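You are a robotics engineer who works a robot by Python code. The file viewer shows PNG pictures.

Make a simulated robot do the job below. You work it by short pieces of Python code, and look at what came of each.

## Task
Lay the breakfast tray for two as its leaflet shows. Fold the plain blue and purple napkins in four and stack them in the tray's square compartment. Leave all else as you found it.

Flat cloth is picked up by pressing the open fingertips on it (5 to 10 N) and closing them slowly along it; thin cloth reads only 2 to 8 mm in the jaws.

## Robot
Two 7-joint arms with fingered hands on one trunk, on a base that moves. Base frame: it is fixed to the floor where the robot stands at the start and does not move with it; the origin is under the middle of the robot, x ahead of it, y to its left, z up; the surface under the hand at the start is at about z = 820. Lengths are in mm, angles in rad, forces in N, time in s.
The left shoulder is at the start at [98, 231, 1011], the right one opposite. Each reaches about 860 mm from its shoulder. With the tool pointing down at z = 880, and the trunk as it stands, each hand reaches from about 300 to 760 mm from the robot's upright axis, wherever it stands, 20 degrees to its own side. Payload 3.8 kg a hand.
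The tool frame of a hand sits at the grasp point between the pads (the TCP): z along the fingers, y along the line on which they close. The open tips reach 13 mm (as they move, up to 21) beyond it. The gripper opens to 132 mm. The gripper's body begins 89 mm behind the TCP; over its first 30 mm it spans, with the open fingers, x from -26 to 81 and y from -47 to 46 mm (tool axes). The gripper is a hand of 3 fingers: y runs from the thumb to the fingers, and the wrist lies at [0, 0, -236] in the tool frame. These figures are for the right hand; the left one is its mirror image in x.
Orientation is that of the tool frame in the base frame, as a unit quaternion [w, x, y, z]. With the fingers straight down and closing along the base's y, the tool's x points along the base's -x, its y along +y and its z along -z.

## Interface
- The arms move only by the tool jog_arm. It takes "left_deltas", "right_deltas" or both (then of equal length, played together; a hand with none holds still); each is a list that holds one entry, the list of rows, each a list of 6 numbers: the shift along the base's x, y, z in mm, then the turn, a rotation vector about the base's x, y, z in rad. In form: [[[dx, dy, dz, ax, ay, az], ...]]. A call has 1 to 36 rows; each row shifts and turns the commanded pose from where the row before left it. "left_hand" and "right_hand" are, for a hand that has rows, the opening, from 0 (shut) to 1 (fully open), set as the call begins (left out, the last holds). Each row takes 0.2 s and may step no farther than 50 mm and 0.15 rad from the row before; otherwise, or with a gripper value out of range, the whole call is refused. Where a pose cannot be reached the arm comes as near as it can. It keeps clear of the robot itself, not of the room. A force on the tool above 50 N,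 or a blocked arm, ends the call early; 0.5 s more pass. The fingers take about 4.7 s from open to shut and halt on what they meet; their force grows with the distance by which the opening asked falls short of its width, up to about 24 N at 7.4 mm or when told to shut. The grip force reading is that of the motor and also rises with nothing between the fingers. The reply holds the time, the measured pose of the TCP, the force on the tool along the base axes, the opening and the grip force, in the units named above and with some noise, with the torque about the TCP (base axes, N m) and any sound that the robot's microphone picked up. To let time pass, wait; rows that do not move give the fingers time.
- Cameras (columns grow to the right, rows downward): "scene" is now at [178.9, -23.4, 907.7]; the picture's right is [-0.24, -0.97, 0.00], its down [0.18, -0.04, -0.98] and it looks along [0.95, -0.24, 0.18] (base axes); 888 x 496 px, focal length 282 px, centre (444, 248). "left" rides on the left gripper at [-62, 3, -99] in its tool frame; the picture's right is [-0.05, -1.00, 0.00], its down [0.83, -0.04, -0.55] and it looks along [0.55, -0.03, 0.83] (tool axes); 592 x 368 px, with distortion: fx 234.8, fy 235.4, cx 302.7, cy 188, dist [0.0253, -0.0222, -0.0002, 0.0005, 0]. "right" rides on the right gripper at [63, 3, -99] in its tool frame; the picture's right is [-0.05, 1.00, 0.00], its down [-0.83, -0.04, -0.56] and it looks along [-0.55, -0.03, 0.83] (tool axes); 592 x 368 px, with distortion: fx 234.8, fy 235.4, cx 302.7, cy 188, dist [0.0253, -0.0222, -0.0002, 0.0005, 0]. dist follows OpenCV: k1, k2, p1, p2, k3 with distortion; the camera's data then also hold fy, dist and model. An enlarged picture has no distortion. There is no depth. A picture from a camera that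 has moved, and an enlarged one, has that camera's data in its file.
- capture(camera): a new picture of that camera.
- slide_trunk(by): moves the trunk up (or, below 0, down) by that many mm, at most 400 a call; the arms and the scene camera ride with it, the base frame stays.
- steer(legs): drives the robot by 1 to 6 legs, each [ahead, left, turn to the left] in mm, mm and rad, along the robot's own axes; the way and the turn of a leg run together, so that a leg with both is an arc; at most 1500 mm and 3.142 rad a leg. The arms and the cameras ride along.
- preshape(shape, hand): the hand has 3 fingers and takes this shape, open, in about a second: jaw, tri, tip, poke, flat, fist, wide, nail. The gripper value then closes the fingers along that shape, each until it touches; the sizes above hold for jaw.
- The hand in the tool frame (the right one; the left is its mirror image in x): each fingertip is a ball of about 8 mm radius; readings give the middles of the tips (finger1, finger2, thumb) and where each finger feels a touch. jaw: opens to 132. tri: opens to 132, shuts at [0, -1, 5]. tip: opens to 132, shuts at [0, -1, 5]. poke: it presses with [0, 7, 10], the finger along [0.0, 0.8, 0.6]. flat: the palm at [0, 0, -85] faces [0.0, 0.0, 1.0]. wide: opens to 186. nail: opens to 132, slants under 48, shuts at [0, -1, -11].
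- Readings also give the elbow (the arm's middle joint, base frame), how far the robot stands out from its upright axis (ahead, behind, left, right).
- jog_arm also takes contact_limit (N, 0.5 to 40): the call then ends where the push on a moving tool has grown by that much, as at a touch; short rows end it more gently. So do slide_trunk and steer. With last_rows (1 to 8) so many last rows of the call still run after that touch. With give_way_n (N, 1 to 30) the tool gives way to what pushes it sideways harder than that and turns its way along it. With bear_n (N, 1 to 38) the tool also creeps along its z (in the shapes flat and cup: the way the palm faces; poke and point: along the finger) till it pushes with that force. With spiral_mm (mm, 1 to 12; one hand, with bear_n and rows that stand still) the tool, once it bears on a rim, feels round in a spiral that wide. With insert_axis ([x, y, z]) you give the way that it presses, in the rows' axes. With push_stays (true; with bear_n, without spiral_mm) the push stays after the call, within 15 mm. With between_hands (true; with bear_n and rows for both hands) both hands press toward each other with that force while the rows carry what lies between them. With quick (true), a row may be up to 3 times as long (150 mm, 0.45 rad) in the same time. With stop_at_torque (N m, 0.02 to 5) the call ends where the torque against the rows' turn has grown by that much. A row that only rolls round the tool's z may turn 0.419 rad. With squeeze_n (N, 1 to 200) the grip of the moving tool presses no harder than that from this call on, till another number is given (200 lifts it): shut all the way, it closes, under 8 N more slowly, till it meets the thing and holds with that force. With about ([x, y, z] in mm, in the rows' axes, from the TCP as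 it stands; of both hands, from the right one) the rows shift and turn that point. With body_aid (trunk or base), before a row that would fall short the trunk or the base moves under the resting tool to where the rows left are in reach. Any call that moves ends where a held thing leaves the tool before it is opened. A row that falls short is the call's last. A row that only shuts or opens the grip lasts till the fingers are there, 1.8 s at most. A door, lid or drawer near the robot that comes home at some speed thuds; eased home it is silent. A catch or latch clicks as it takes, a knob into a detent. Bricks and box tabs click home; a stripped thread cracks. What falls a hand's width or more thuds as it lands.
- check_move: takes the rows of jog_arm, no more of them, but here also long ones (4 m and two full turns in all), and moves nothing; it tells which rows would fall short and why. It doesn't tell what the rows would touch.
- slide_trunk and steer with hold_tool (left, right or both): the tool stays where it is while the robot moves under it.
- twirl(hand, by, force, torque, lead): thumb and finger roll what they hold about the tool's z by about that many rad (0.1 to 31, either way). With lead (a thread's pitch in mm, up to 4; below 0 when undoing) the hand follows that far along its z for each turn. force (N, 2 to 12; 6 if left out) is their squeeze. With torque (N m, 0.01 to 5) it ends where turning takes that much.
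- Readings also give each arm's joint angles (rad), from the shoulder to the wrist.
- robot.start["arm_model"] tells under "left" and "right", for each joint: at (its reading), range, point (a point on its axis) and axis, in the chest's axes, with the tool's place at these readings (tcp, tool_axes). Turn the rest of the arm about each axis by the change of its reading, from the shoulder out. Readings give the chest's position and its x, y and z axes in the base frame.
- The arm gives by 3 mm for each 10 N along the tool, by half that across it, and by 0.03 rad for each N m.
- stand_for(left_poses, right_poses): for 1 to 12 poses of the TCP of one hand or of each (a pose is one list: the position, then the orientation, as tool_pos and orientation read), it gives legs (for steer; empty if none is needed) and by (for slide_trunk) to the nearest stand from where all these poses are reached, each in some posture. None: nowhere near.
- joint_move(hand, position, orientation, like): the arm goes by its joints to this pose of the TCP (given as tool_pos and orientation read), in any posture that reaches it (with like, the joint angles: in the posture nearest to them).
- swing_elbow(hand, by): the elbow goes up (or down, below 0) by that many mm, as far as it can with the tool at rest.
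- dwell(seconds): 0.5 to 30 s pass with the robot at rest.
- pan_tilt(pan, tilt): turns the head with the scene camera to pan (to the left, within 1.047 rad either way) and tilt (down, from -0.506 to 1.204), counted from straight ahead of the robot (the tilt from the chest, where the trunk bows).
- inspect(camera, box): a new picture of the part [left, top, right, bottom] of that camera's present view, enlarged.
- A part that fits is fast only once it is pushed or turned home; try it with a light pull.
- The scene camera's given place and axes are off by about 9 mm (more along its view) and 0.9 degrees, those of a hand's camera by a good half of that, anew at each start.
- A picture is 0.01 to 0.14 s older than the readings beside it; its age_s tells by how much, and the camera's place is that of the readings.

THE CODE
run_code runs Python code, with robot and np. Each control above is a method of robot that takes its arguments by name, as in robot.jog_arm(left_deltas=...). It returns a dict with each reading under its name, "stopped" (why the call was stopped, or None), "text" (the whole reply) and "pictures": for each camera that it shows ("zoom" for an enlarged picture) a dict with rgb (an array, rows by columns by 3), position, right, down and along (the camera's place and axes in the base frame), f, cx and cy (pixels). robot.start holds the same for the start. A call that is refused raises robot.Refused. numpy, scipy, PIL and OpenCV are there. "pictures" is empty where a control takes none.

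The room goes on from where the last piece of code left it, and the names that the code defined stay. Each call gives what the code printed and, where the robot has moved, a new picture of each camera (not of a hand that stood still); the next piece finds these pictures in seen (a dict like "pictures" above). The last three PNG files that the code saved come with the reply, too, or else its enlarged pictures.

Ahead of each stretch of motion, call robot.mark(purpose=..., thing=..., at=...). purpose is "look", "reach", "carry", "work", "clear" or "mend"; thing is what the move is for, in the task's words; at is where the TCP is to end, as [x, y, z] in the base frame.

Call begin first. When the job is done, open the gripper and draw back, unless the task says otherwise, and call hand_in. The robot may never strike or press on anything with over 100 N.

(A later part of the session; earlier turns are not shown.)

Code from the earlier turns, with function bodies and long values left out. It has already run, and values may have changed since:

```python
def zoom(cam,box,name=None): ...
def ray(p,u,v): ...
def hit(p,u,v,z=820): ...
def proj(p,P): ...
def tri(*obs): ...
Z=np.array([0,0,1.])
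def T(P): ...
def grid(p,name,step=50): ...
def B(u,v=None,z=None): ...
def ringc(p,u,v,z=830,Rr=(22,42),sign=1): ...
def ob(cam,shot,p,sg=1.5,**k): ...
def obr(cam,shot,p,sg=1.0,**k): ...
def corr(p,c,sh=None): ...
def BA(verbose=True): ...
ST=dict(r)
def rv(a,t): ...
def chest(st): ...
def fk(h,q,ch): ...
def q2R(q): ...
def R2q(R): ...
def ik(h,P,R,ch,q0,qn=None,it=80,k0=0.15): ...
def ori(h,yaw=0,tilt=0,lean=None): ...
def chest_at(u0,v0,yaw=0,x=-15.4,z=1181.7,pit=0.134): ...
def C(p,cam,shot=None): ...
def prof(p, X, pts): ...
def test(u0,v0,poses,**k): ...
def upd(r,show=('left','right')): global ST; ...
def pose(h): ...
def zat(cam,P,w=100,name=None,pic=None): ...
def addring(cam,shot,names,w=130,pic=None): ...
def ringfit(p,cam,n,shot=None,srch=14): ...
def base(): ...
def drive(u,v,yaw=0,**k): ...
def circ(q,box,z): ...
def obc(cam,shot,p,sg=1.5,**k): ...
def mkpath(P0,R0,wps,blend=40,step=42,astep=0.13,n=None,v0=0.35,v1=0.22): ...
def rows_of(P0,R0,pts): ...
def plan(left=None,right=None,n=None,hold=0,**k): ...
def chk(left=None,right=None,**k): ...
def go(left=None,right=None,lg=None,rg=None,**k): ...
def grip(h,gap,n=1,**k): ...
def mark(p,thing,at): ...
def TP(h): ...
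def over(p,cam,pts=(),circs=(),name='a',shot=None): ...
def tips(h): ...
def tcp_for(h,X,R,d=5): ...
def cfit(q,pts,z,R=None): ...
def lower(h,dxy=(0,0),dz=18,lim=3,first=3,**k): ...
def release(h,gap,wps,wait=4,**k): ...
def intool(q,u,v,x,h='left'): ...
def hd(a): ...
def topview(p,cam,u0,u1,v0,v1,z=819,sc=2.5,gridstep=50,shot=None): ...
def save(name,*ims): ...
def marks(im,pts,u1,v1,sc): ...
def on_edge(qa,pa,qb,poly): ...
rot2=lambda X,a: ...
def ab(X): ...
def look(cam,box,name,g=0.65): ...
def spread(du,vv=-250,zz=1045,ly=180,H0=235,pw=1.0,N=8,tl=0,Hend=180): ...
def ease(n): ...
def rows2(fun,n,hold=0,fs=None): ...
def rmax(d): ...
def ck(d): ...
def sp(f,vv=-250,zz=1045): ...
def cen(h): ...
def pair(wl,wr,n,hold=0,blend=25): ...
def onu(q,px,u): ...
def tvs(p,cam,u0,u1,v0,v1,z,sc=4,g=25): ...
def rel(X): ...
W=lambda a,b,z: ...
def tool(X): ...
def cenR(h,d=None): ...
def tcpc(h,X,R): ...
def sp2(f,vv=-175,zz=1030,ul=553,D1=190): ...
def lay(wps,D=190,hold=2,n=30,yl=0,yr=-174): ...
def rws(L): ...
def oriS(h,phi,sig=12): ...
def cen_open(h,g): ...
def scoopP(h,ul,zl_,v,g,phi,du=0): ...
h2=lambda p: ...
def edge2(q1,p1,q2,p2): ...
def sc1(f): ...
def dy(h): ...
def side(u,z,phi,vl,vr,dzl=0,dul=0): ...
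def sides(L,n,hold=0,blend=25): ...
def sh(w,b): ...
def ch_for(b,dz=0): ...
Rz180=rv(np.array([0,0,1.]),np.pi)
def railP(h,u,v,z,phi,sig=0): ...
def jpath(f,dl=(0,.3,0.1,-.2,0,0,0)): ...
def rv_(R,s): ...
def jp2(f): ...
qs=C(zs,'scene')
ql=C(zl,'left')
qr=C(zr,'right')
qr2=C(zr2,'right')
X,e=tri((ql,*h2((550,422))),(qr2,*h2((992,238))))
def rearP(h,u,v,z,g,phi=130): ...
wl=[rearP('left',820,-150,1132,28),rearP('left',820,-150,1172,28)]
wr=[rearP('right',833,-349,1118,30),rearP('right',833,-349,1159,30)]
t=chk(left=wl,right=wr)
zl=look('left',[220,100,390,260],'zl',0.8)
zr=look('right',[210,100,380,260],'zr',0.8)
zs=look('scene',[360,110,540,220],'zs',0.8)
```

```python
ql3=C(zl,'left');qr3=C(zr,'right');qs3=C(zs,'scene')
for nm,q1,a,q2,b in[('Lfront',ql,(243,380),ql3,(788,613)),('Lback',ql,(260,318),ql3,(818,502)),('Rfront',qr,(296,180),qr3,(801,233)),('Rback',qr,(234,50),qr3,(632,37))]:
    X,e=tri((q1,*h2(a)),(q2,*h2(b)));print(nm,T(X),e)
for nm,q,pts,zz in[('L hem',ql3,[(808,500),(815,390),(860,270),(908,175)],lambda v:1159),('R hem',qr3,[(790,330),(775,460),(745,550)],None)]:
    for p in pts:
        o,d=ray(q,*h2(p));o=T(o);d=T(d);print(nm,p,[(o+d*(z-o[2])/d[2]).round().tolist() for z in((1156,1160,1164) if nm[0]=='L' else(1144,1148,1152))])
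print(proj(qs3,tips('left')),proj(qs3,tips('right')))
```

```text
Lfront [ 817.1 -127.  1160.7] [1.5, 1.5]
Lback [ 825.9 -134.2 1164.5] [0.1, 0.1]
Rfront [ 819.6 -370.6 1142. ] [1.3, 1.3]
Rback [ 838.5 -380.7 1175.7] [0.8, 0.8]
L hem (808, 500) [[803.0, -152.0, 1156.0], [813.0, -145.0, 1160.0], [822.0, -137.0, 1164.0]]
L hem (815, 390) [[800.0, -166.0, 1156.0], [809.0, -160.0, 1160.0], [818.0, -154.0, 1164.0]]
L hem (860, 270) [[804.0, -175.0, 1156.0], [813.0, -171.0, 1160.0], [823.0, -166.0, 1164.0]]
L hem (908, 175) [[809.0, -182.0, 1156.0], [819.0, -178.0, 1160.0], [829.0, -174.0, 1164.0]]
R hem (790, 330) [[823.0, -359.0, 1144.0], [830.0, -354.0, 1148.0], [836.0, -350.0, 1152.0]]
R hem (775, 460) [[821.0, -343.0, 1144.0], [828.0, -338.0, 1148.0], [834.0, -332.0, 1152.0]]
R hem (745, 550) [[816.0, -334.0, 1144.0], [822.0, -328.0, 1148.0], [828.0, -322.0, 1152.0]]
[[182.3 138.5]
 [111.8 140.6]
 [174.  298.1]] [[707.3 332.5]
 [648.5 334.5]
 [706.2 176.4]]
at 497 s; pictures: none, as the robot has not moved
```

```python
mark('reach','purple napkin',TP('right')+[0,0,19])
upd(robot.jog_arm(left_deltas=rws([(-0.3,0,3.4)]*4+[(0,0,0)]*2),right_deltas=rws([(0,0,4.8)]*4+[(0,0,0)]*2)))
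print(T(tips('left')),T(tips('right')))
zl=look('left',[220,100,390,260],'zl',0.8);zr=look('right',[210,100,380,260],'zr',0.8);zs=look('scene',[360,110,540,220],'zs',0.8)
```

```text
t=498.2 stop=None
 left T[ 801.5 -150.  1192.6] F[-9.7 -5.4 -4. ] gap 48.4 gf 0.1 q [1.01, 0.4, -0.7, 1.31, -1.49, -0.88, 1.99] elb[ 396.   46. 1010.]
 right T[ 812.9 -352.1 1180.6] F[-0.3 -0.3  0.4] gap 50.8 gf 0.0 q [1.1, 0.44, -0.87, 1.22, -1.42, -0.99, -1.05] elb[ 411. -552. 1034.]
  left_mean force: [-10.73, -2.94, -3.84] | right_mean force: [-0.37, -0.51, 0.44] | left joints allow a turn about the tool's z of: [5.061, -0.873] | right joints allow a turn about the tool's z of: [4.014, -1.92]
[[ 783.2 -162.5 1223.2]
 [ 782.4 -137.6 1222.6]
 [ 823.4 -149.3 1172.6]] [[ 841.5 -360.8 1164. ]
 [ 840.8 -337.1 1163.4]
 [ 795.1 -349.7 1215.4]]
at 498 s; pictures: scene, right, left, zl.png, zr.png, zs.png
```

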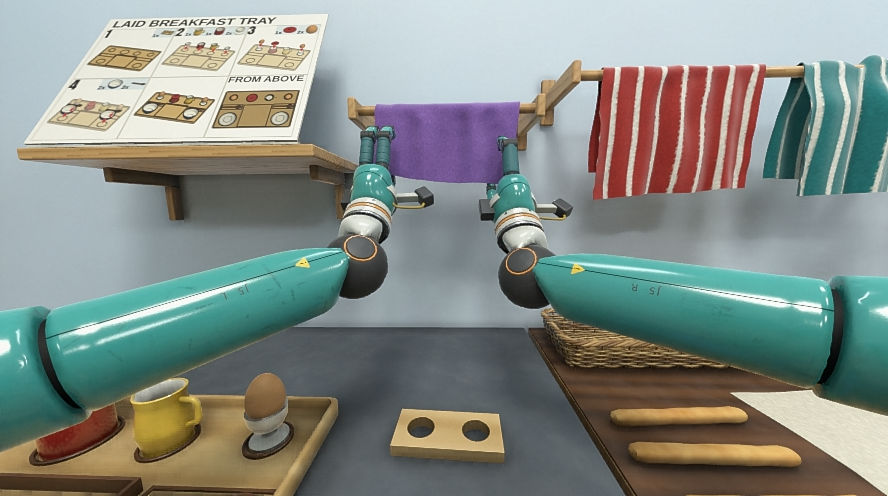

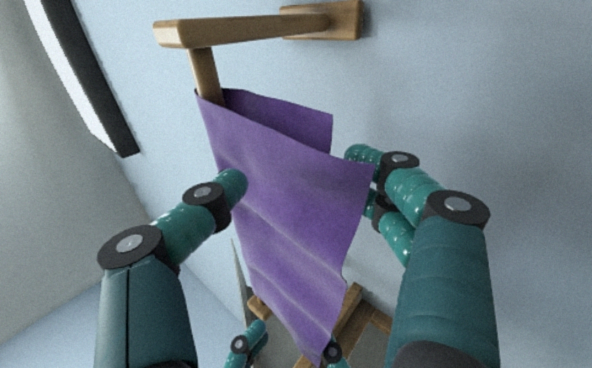

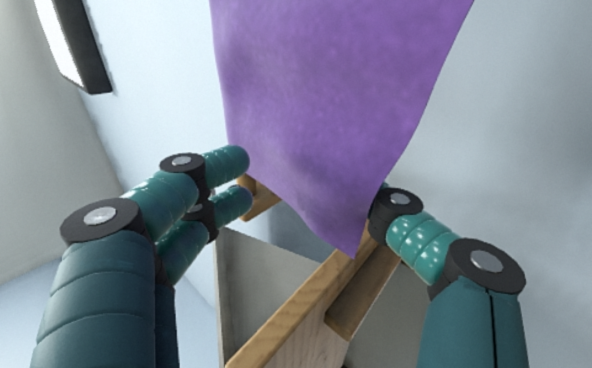

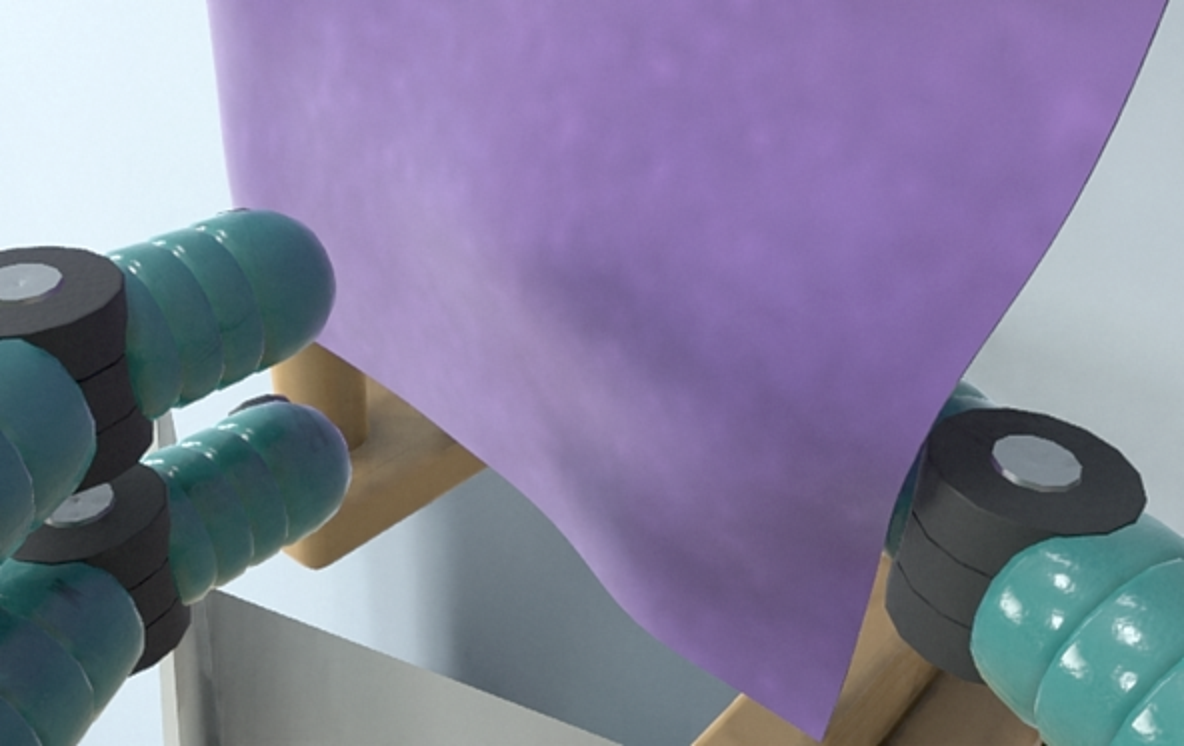

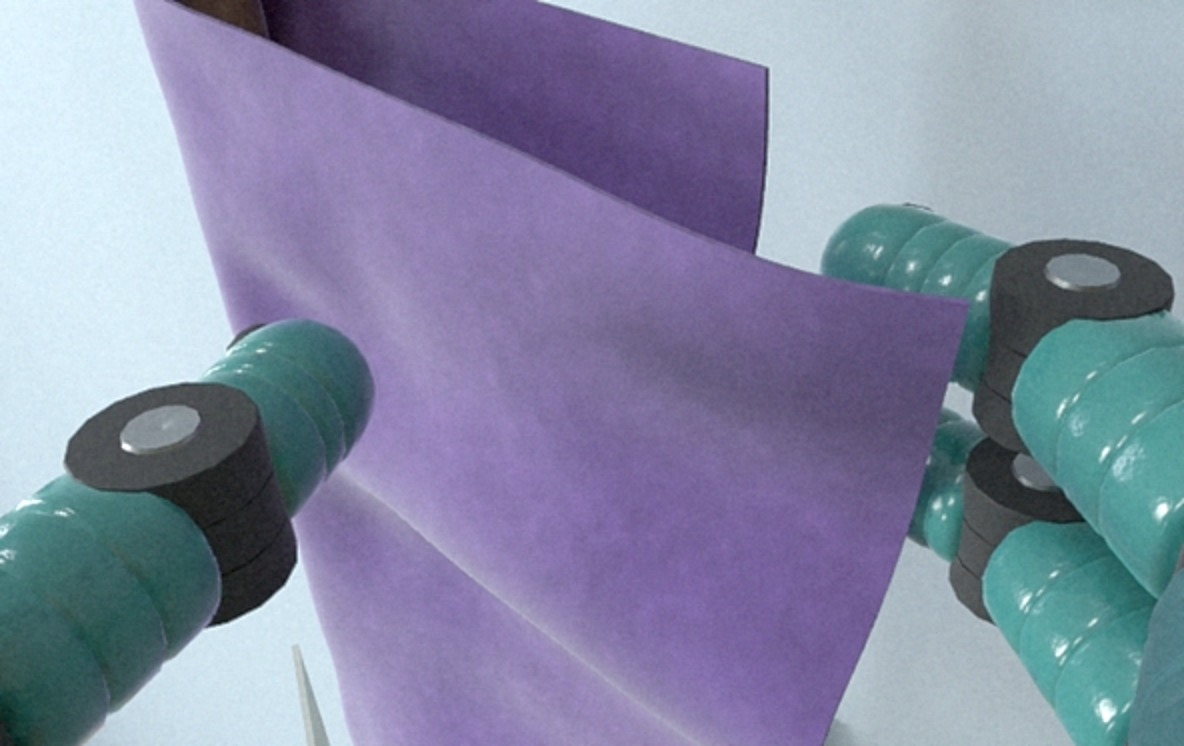

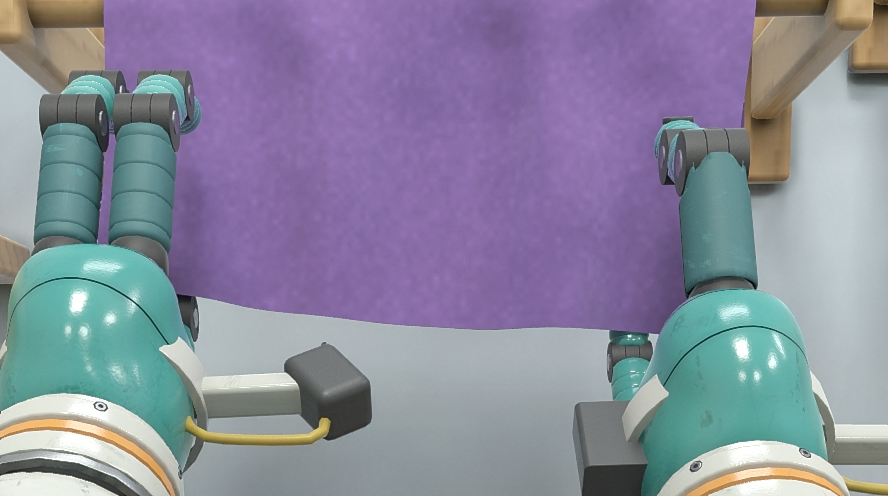

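```python
zr2=look('right',[270,300,370,368],'zr',0.8);zl2=look('left',[330,0,480,220],'zl',0.8)
```

```text
at 498 s; pictures: zr.png, zl.png
```

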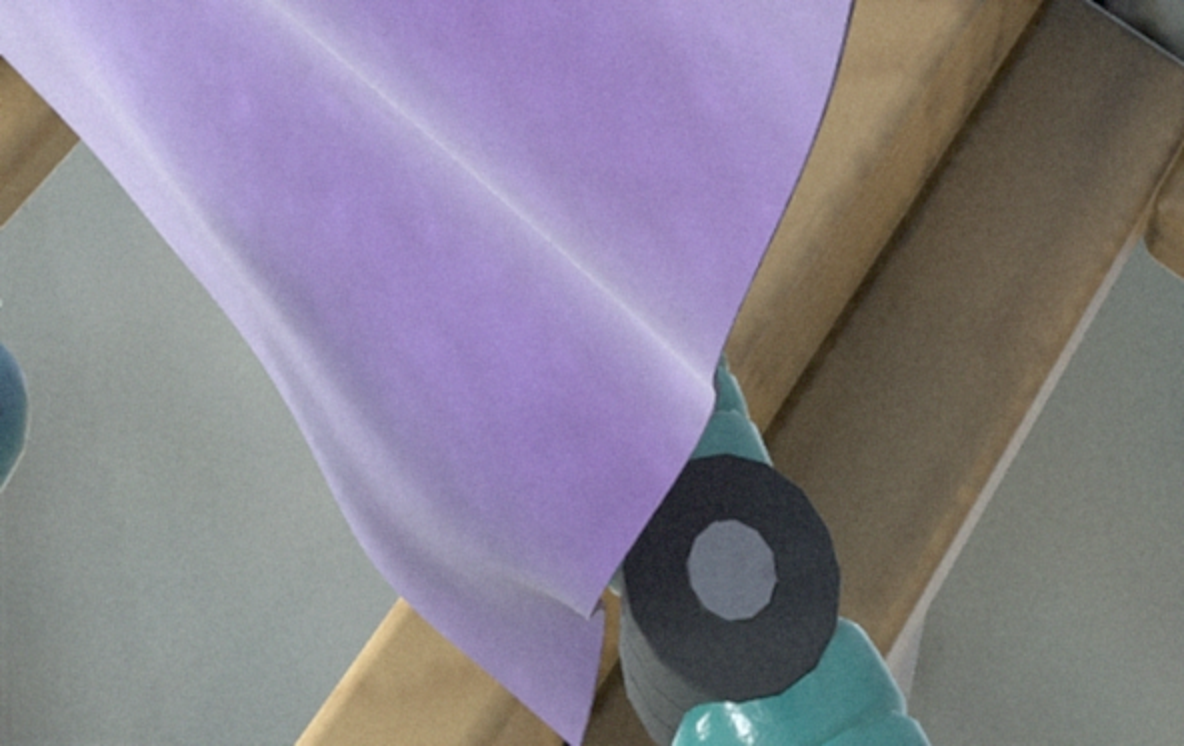

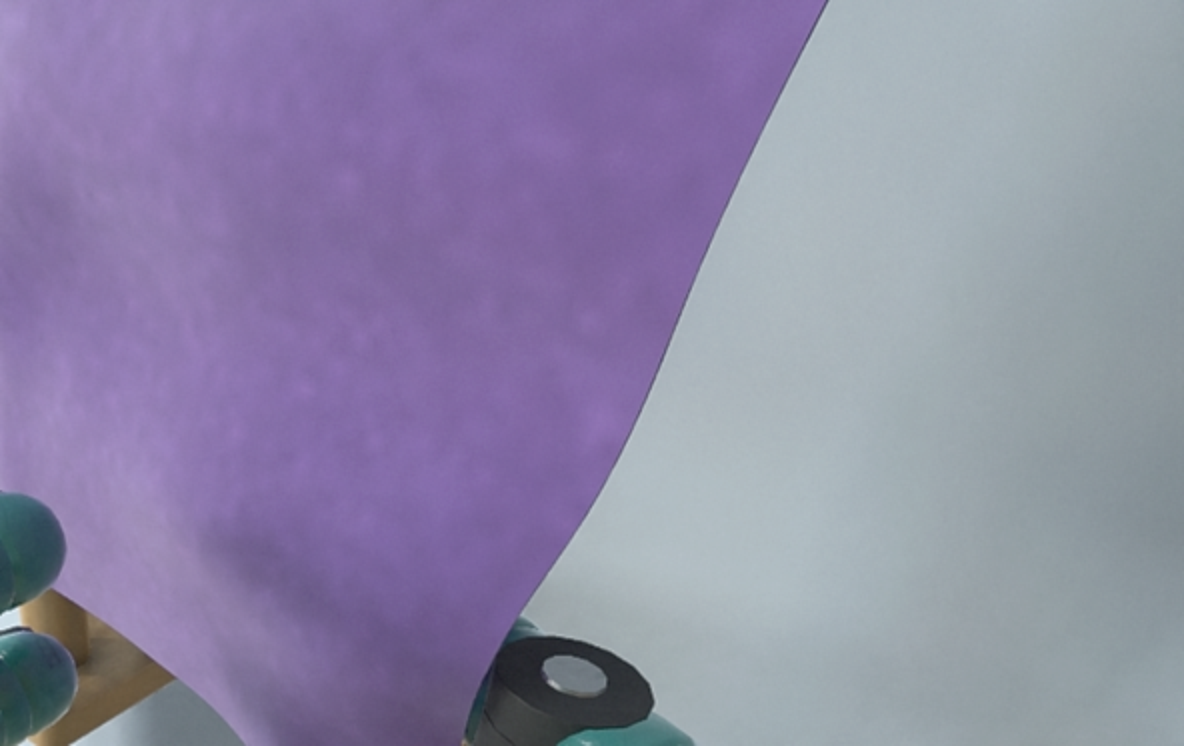

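```python
mark('reach','purple napkin',TP('right')+[0,0,-18])
upd(robot.jog_arm(left_deltas=rws([(-1.2,0,-2)]*5+[(0,0,0)]*7),right_deltas=rws([(0,0,-1.8)]*10+[(0,0,0)]*2),left_hand=20/132,right_hand=0,squeeze_n=10))
print(T(tips('left')),T(tips('right')),dy('right'))
zl=look('left',[220,100,390,260],'zl',0.8);zr=look('right',[210,100,380,260],'zr',0.8);zr2=look('right',[250,280,380,368],'zr2',0.8)
```

```text
t=501.0 stop=None
 left T[ 795.  -149.8 1182.5] F[-9.3 -5.6 -3.4] gap 19.8 gf 0.0 q [0.98, 0.4, -0.71, 1.33, -1.51, -0.89, 1.99] elb[ 391.   48. 1003.]
 right T[ 812.8 -351.8 1162.6] F[-0.7 -0.4  0.4] gap 0.0 gf 9.8 q [1.08, 0.43, -0.89, 1.18, -1.46, -1.01, -1.01] elb[ 408. -549. 1028.]
  left_mean force: [-10.69, -3.2, -3.57] | right_mean force: [-0.7, -0.22, 0.4] | left joints allow a turn about the tool's z of: [5.061, -0.873] | right joints allow a turn about the tool's z of: [4.014, -1.92]
[[ 784.9 -162.6 1202.2]
 [ 785.5 -137.9 1202.5]
 [ 808.9 -149.4 1173.1]] [[ 821.7 -360.3 1169.1]
 [ 821.3 -337.2 1170.1]
 [ 814.4 -348.4 1176.7]] [10.5  9.6]
at 503 s; pictures: scene, right, left, zl.png, zr.png, zr2.png
```

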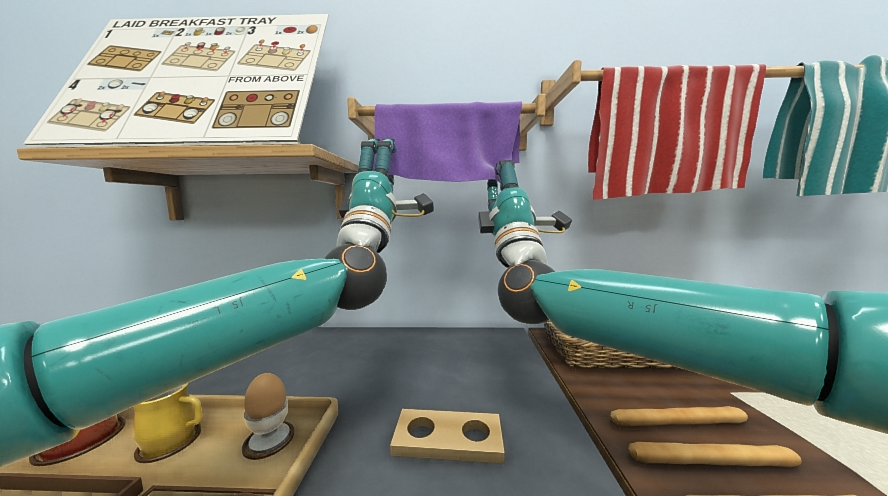

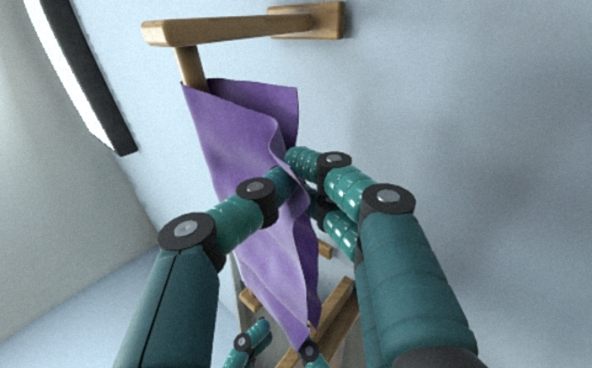

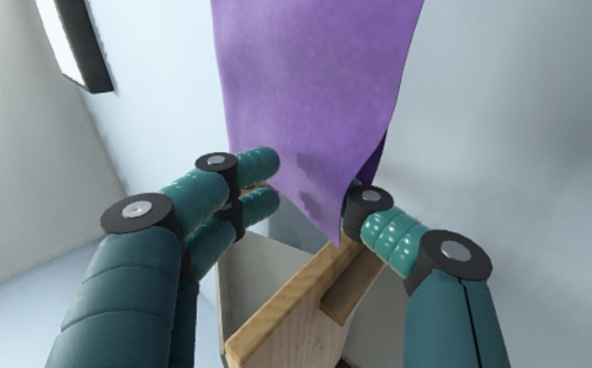

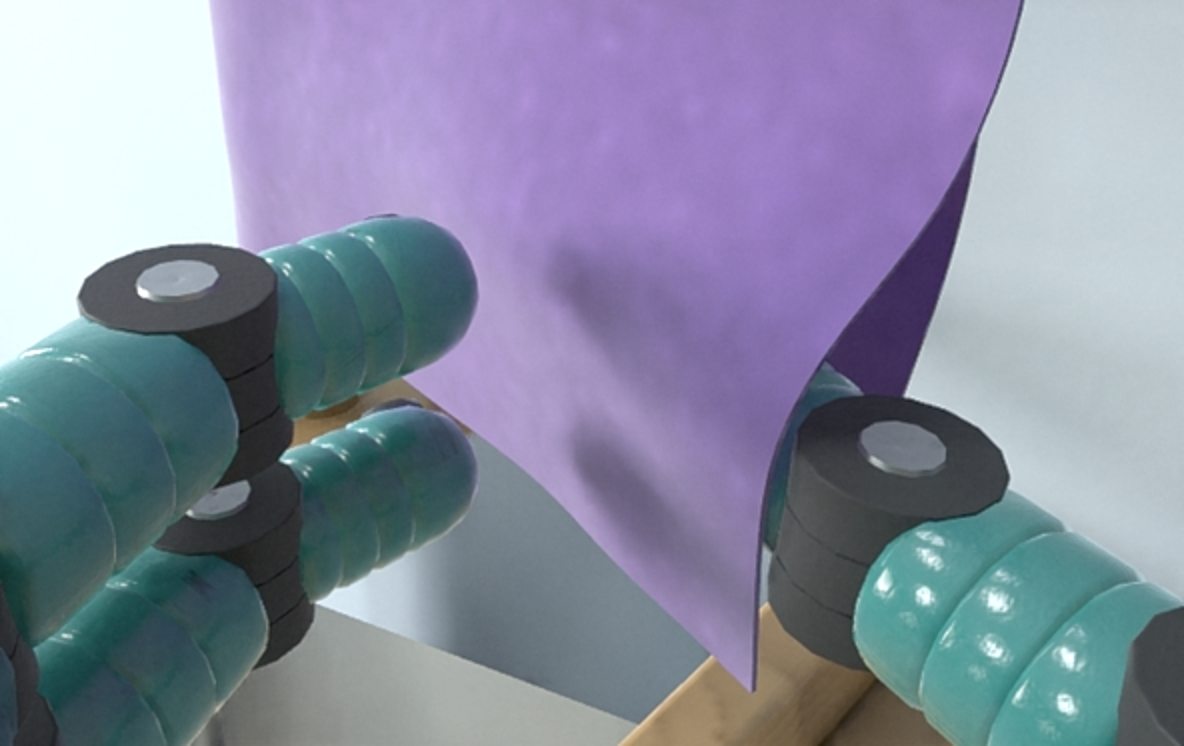

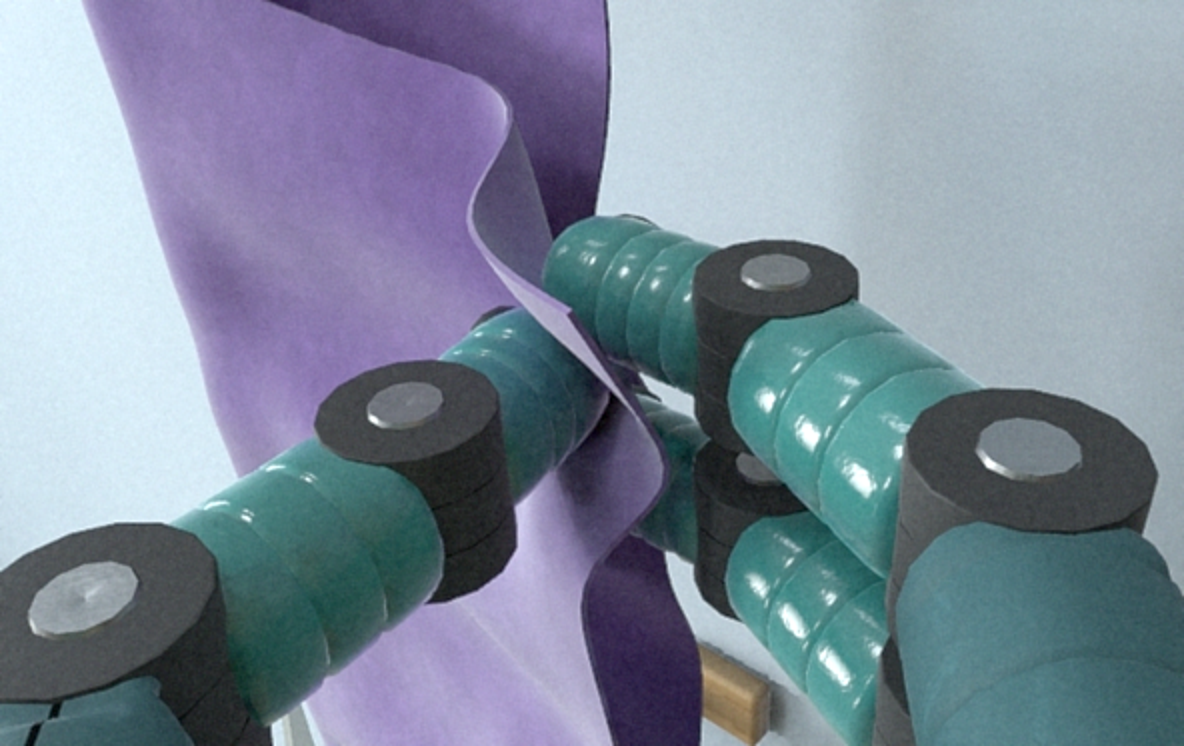

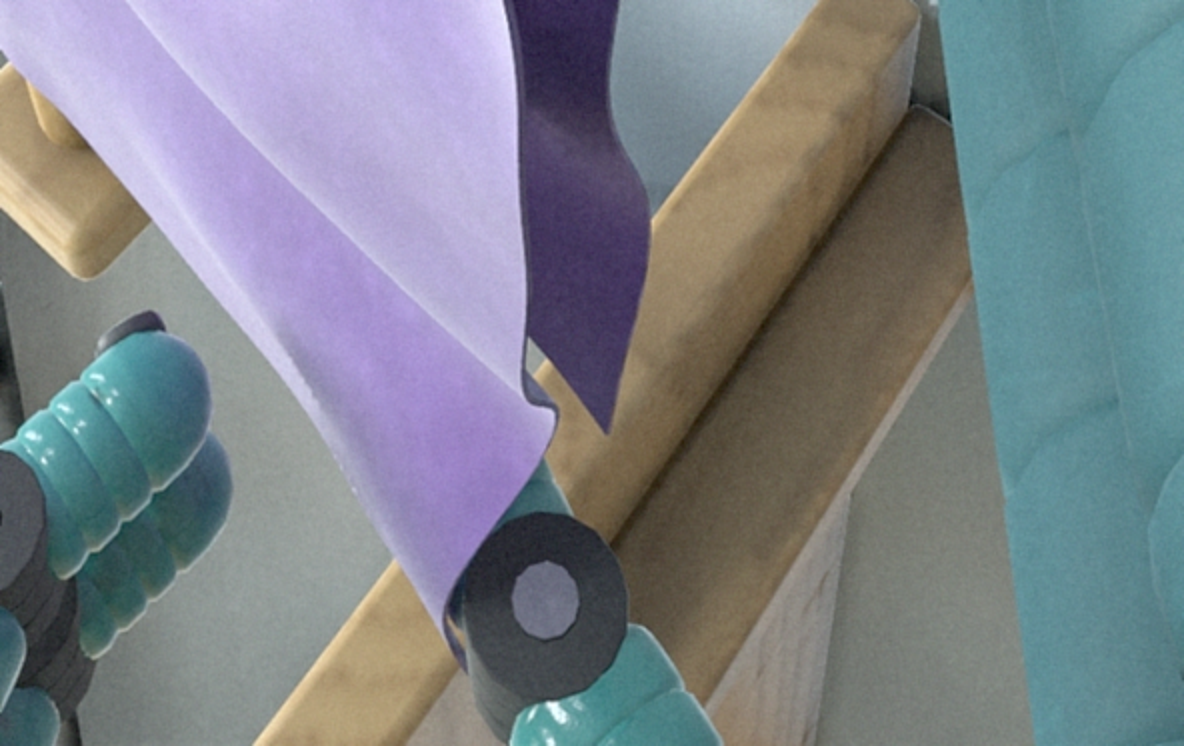

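```python
mark('reach','purple napkin',TP('left')+[2,0,-5])
upd(robot.jog_arm(left_deltas=rws([(0.5,0,-1.2)]*4+[(0,0,0)]*4),left_hand=0,squeeze_n=10),show=['left'])
print(dy('left'),dy('right'),cen('left'),cen('right'),ST['left_fingertips'],ST['right_fingertips'])
zl=look('left',[240,120,370,250],'zl',0.8);zr=look('right',[240,120,370,250],'zr',0.8);zs=look('scene',[350,95,550,215],'zs',0.8)
```

```text
t=504.8 stop=None
 left T[ 796.9 -149.8 1177.8] F[-10.   -5.5  -3.4] gap 0.0 gf 9.9 q [0.99, 0.4, -0.72, 1.31, -1.52, -0.9, 2.01] elb[ 391.   47. 1003.]
  left_mean force: [-10.81, -3.12, -3.56] | right_mean force: [-0.67, -0.27, 0.39] | left joints allow a turn about the tool's z of: [5.061, -0.873]
[11.1 10. ] [10.5  9.6] [ 799.6 -149.8 1182.6] [ 818.1 -348.6 1173.3] [[-11.9, 4.2, 5.8], [11.9, 3.1, 5.8], [0.1, -6.9, 4.6]] [[11.7, 3.5, 6.0], [-11.4, 2.6, 6.3], [-0.2, -7.0, 5.3]]
at 507 s; pictures: scene, left, zl.png, zr.png, zs.png
```

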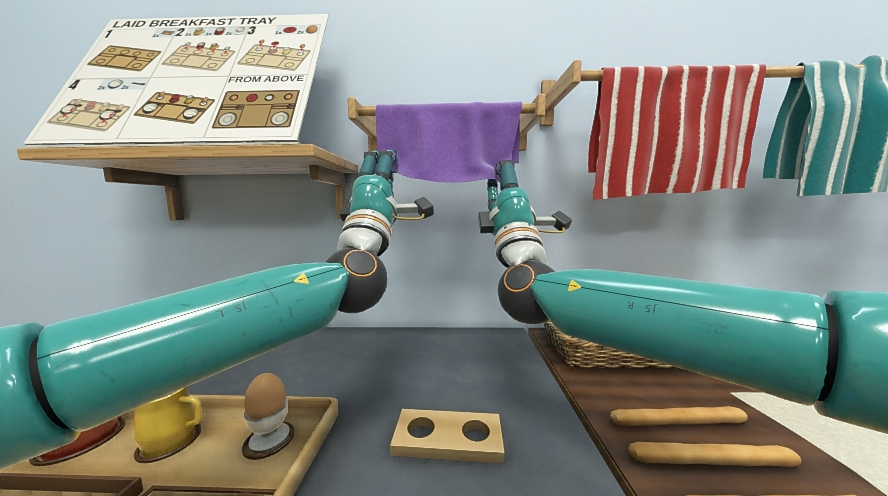

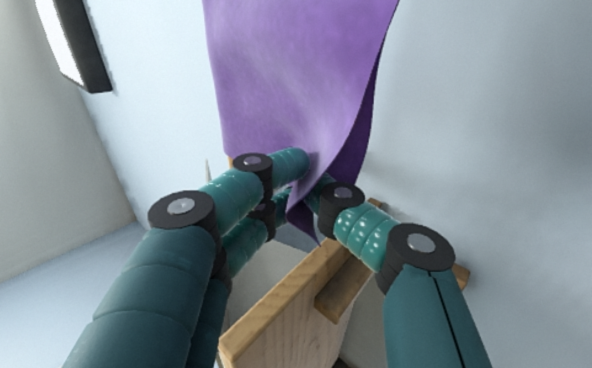

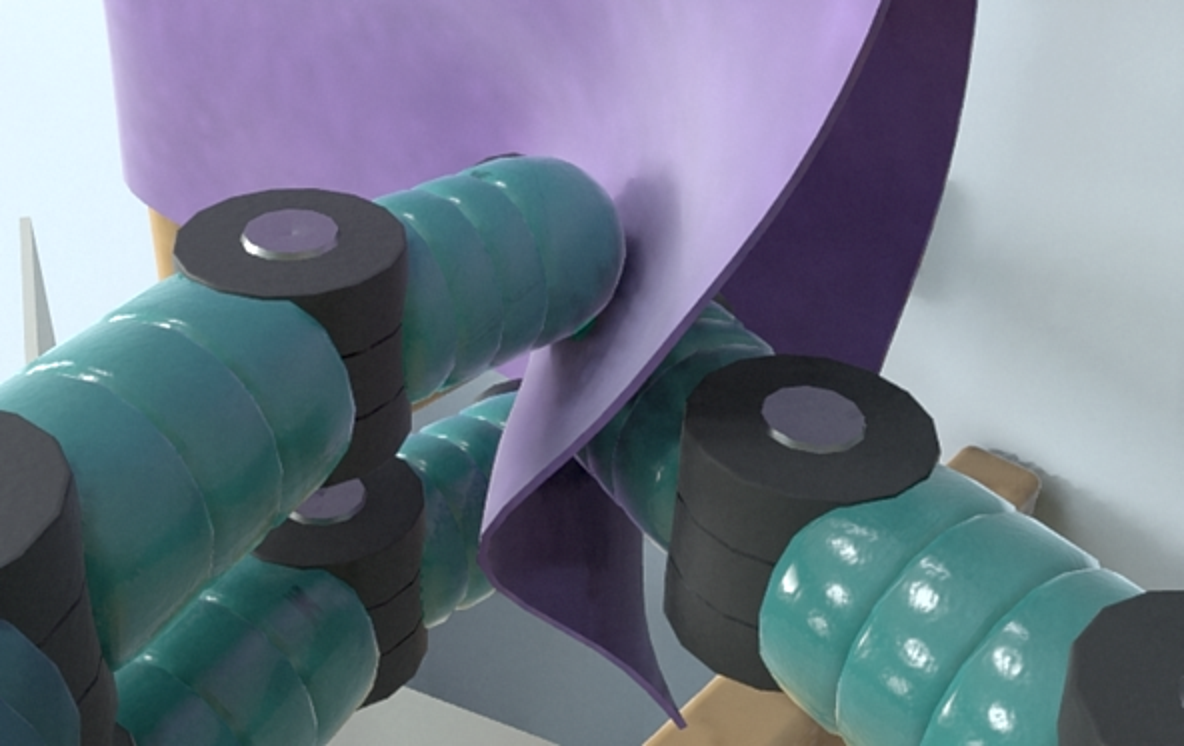

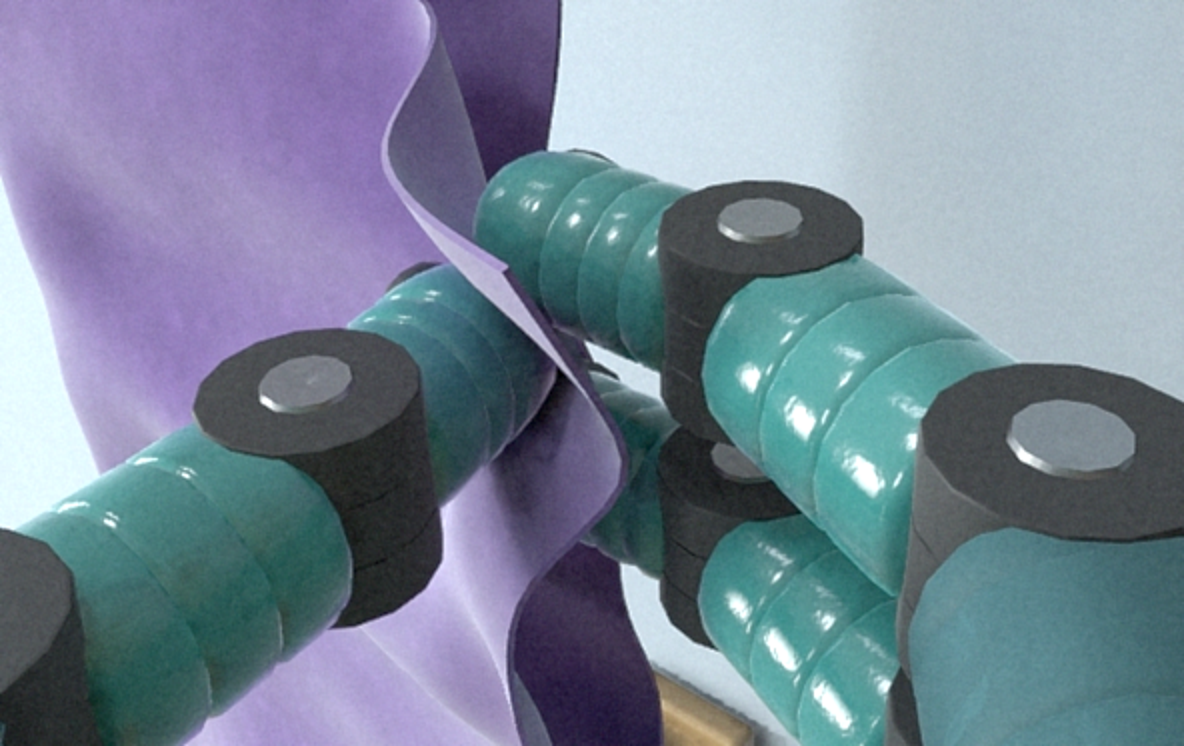

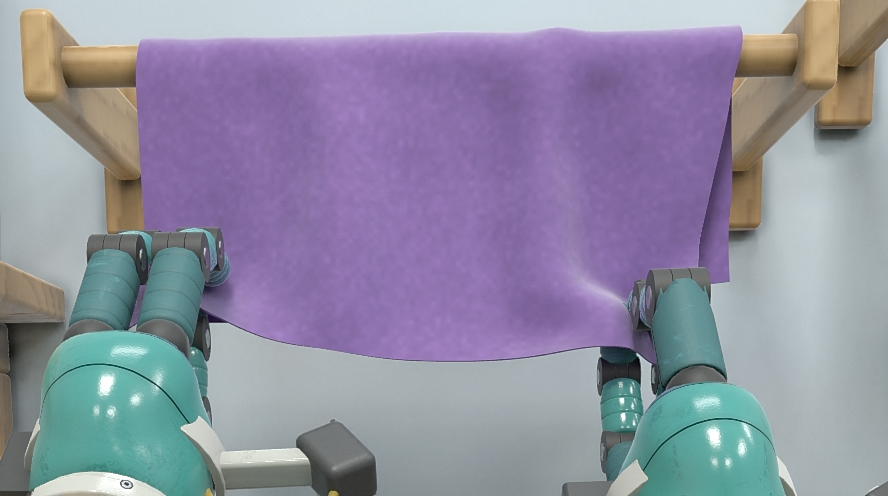

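```python
def RP(h,phi,yaw=0):
    R=oriS(h,phi,0)
    if h=='left': R=R@Rz180
    return rv(Z,np.radians(yaw))@R
def PP(u,v,z,phi,yaw=0,D=198,dzl=0,dul=0):
    a=np.radians(yaw);n=np.array([-np.sin(a),np.cos(a),0])*D/2;c=np.array([u,v,z])
    return (c+n+[dul,0,dzl],RP('left',phi,yaw)),(c-n,RP('right',phi,yaw))
def pp(L,n,hold=0,blend=25,du=0):
    W=[PP(w[0]+du,*w[1:]) for w in L];return pair([w[0] for w in W],[w[1] for w in W],n,hold,blend)
for bu2 in(30,0):
    du=base()[0]-bu2
    L=[(770-du,-249,1195,110),(690,-249,1205,95),(590,-249,1205,70),(540,-249,1180,35),(500,-230,1140,10,-30),(470,-200,1110,0,-60),(462,-160,1085,0,-90)]
    d=pp(L,36,0,25,du);ck(d)
```

```text
{'left_deltas': (np.float64(24.0), np.float64(0.102)), 'right_deltas': (np.float64(24.0), np.float64(0.102))} ['every row is in reach']
{'left_deltas': (np.float64(24.0), np.float64(0.102)), 'right_deltas': (np.float64(24.0), np.float64(0.102))} ['every row is in reach']
at 507 s; pictures: scene
```

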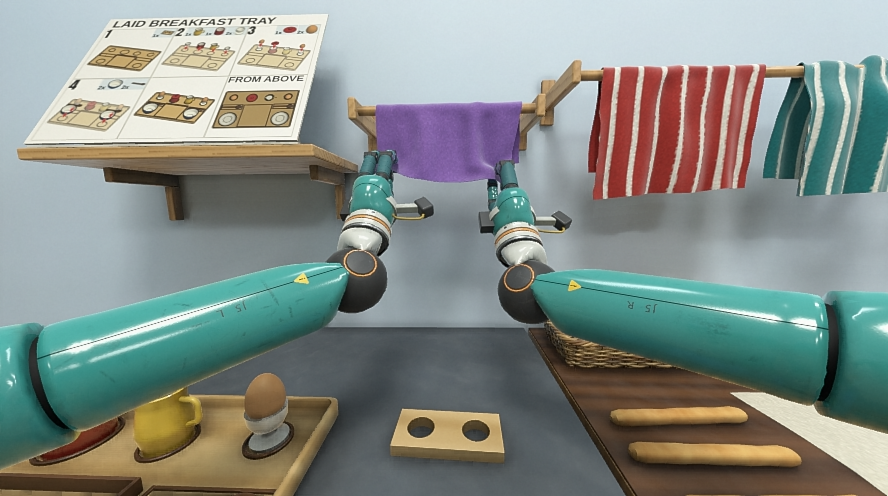

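```python
d=pp([(745,-249,1188,112)],9,2)
if ck(d):
    mark('carry','purple napkin',[738,-350,1182])
    upd(robot.jog_arm(**d));print(dy('left'),dy('right'),cen('left'),cen('right'))
    zl=look('left',[240,120,370,250],'zl',0.8);zr=look('right',[240,120,370,250],'zr',0.8)
```

```text
{'left_deltas': (np.float64(9.0), np.float64(0.048)), 'right_deltas': (np.float64(12.0), np.float64(0.049))} ['every row is in reach']
t=509.7 stop=None
 left T[ 740.9 -149.9 1184.3] F[-9.8 -5.6 -2.7] gap 0.0 gf 10.3 q [0.85, 0.44, -0.6, 1.83, -0.84, -0.93, 1.25] elb[362.  75. 977.]
 right T[ 736.6 -351.5 1179. ] F[-0.1 -0.2  0.6] gap 0.0 gf 9.6 q [0.93, 0.55, -0.75, 1.84, -0.83, -1.06, -1.76] elb[ 376. -601. 1005.]
  left_mean force: [-10.94, -3.15, -2.48] | right_mean force: [-0.22, -0.22, 0.18] | left joints allow a turn about the tool's z of: [5.76, -2.443] | right joints allow a turn about the tool's z of: [2.967, -2.618]
[11.1 10. ] [10.5  9.2] [ 745.  -149.9 1188. ] [ 744.3 -348.  1187.4]
at 511 s; pictures: scene, right, left, zl.png, zr.png
```

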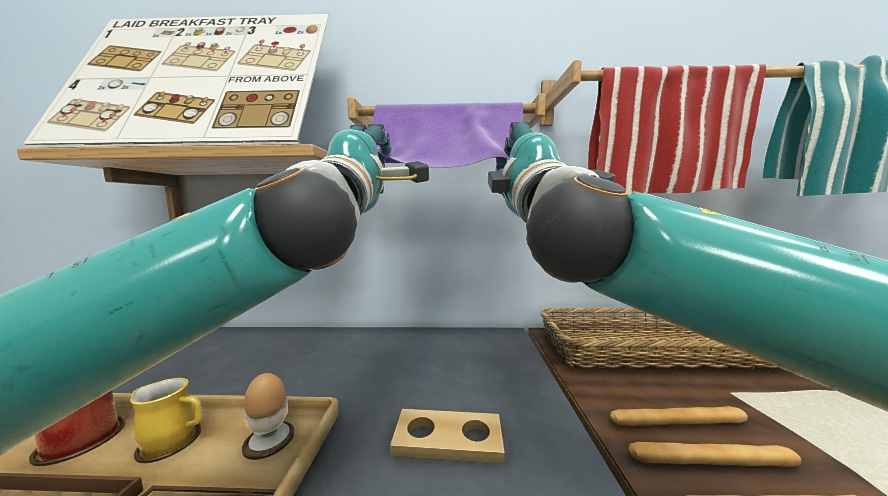

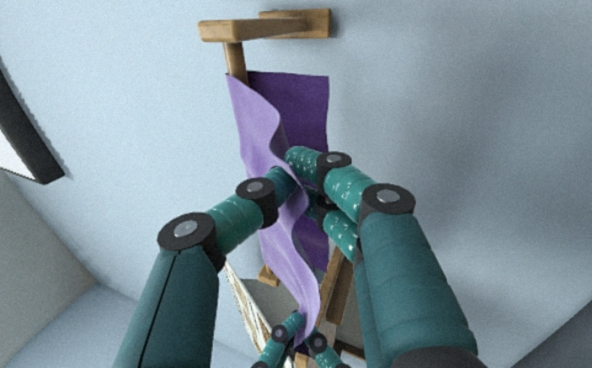

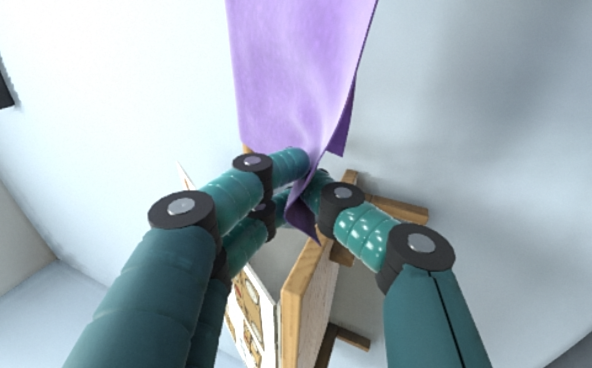

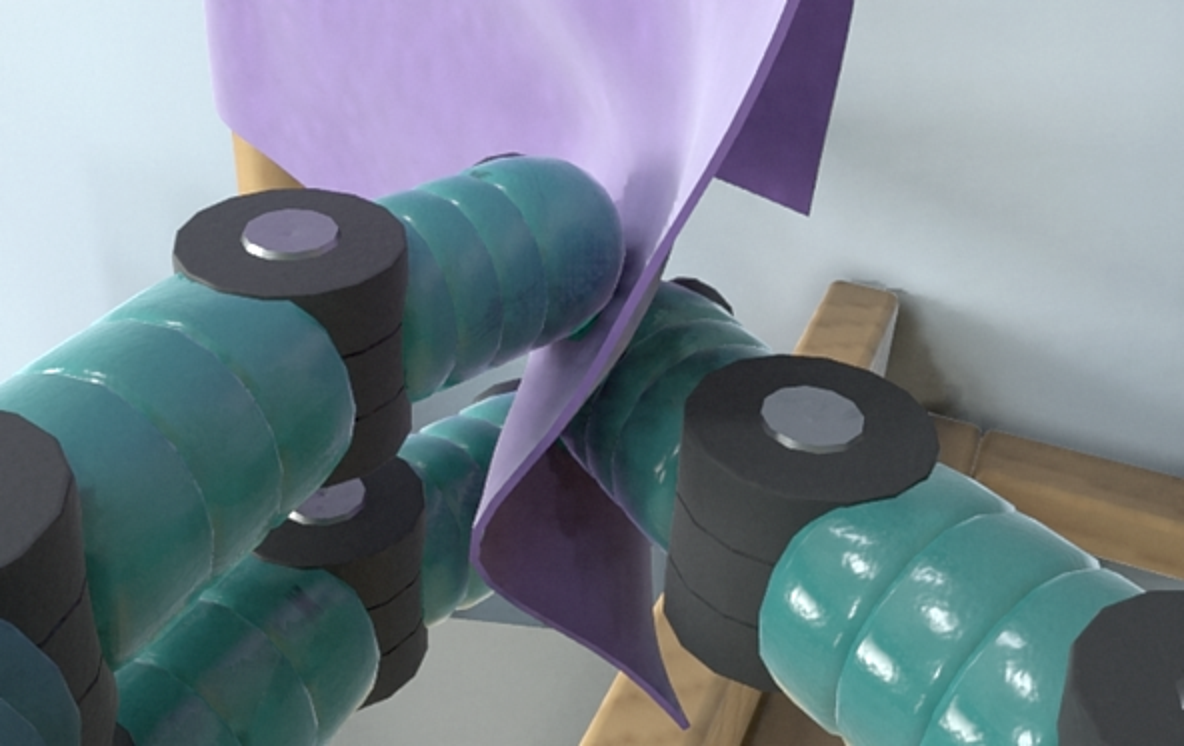

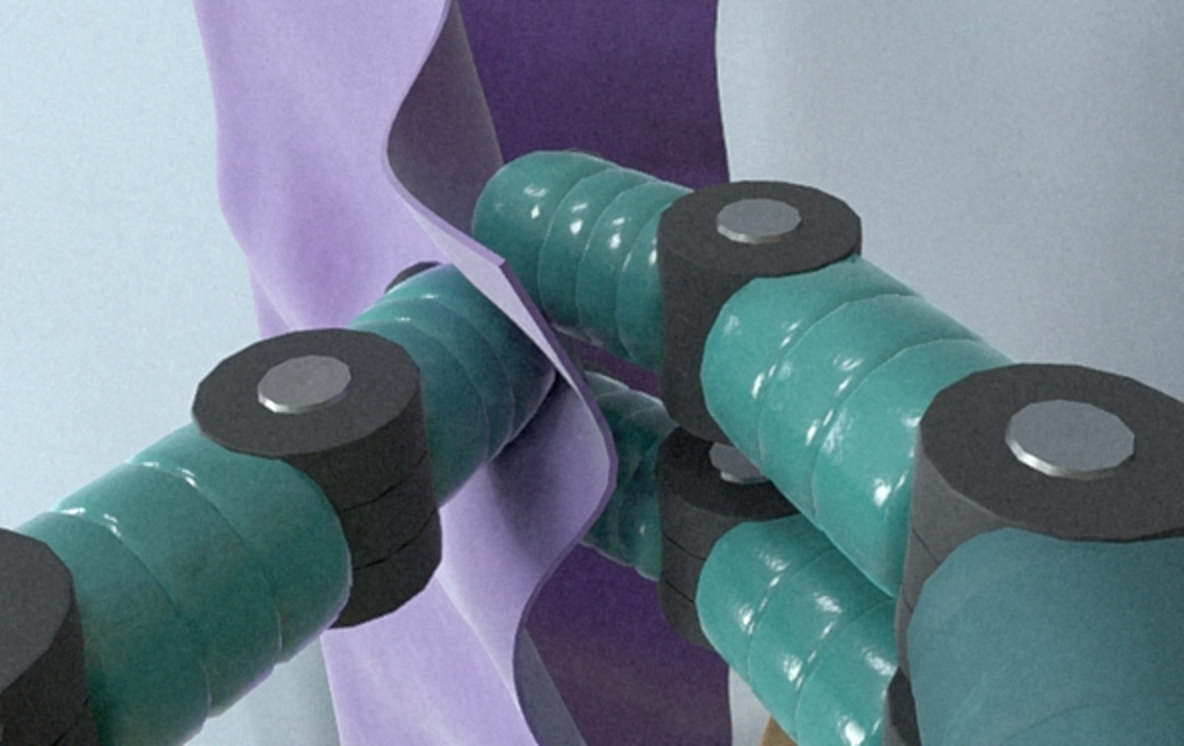

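```python
mark('carry','purple napkin',[540,-350,1150])
drive(15,-250)
print(cen('left'),cen('right'),dy('left'),dy('right'))
vc=(cen('left')[1]+cen('right')[1])/2
d=pp([(600,vc,1205,85),(555,vc,1195,55),(535,vc,1150,15)],20,3)
if ck(d):
    upd(robot.jog_arm(**d));print(dy('left'),dy('right'),cen('left'),cen('right'))
```

```text
t=512.4 stop=None
 left T[ 645.7 -148.5 1184.1] F[-9.9 -5.5 -2.6] gap 0.0 gf 10.6 q [0.85, 0.44, -0.6, 1.83, -0.84, -0.93, 1.25] elb[267.  77. 977.]
 right T[ 641.2 -350.3 1178.5] F[-0.  -0.3 -0.2] gap 0.0 gf 10.1 q [0.93, 0.55, -0.75, 1.84, -0.83, -1.06, -1.76] elb[ 279. -599. 1005.]
base [9.976, -250.772, -0.005]
[ 649.9 -148.5 1187.8] [ 648.9 -346.8 1186.9] [11.1 10. ] [10.5  9.2]
{'left_deltas': (np.float64(11.0), np.float64(0.097)), 'right_deltas': (np.float64(12.0), np.float64(0.097))} ['every row is in reach']
t=517.5 stop=None
 left T[ 531.  -149.3 1155.3] F[-1.7 -1.5  0.4] gap 0.0 gf 10.5 q [1.68, 0.75, -0.82, 1.54, 1.41, -1.93, 1.09] elb[ 344.   86. 1246.]
 right T[ 526.8 -349.7 1159.1] F[-0.4  0.1  0.3] gap 0.0 gf 10.0 q [1.67, 0.73, -0.78, 1.55, 1.39, -1.96, -2.05] elb[ 345. -582. 1242.]
  left_mean force: [-1.98, -1.32, 0.51] | right_mean force: [-0.27, 0.31, 0.27] | left joints allow a turn about the tool's z of: [4.014, -1.92] | right joints allow a turn about the tool's z of: [5.061, -0.873]
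[8.9 8.6] [8.7 7.6] [ 534.8 -149.5 1150.2] [ 535.  -346.3 1150.7]
at 518 s; pictures: scene, right, left
```

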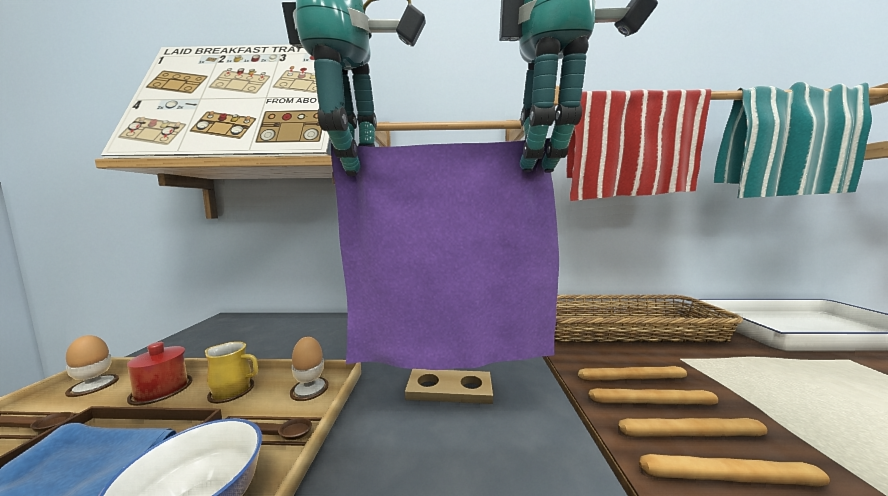

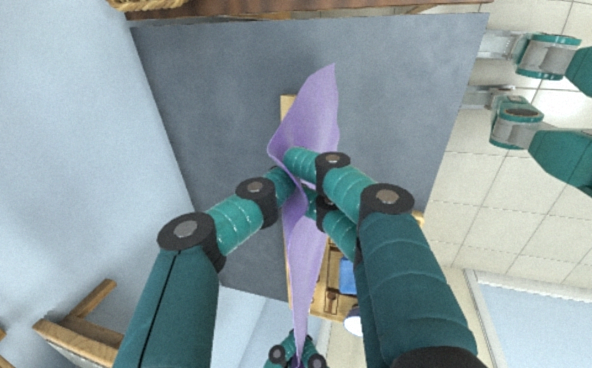

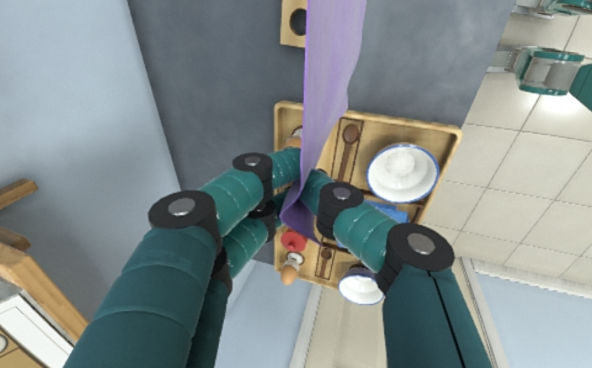

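```python
print(ST['left_fingertips'],ST['right_fingertips'])
zl=look('left',[240,120,370,250],'zl',0.8);zr=look('right',[240,120,370,250],'zr',0.8);zs=look('scene',[310,110,590,390],'zs',0.8)
```

```text
[[-11.7, 3.4, 7.4], [11.9, 3.1, 5.8], [-0.5, -5.5, 5.2]] [[11.8, 1.7, 5.6], [-12.3, 0.6, 4.8], [-0.2, -7.0, 5.3]]
at 518 s; pictures: zl.png, zr.png, zs.png
```

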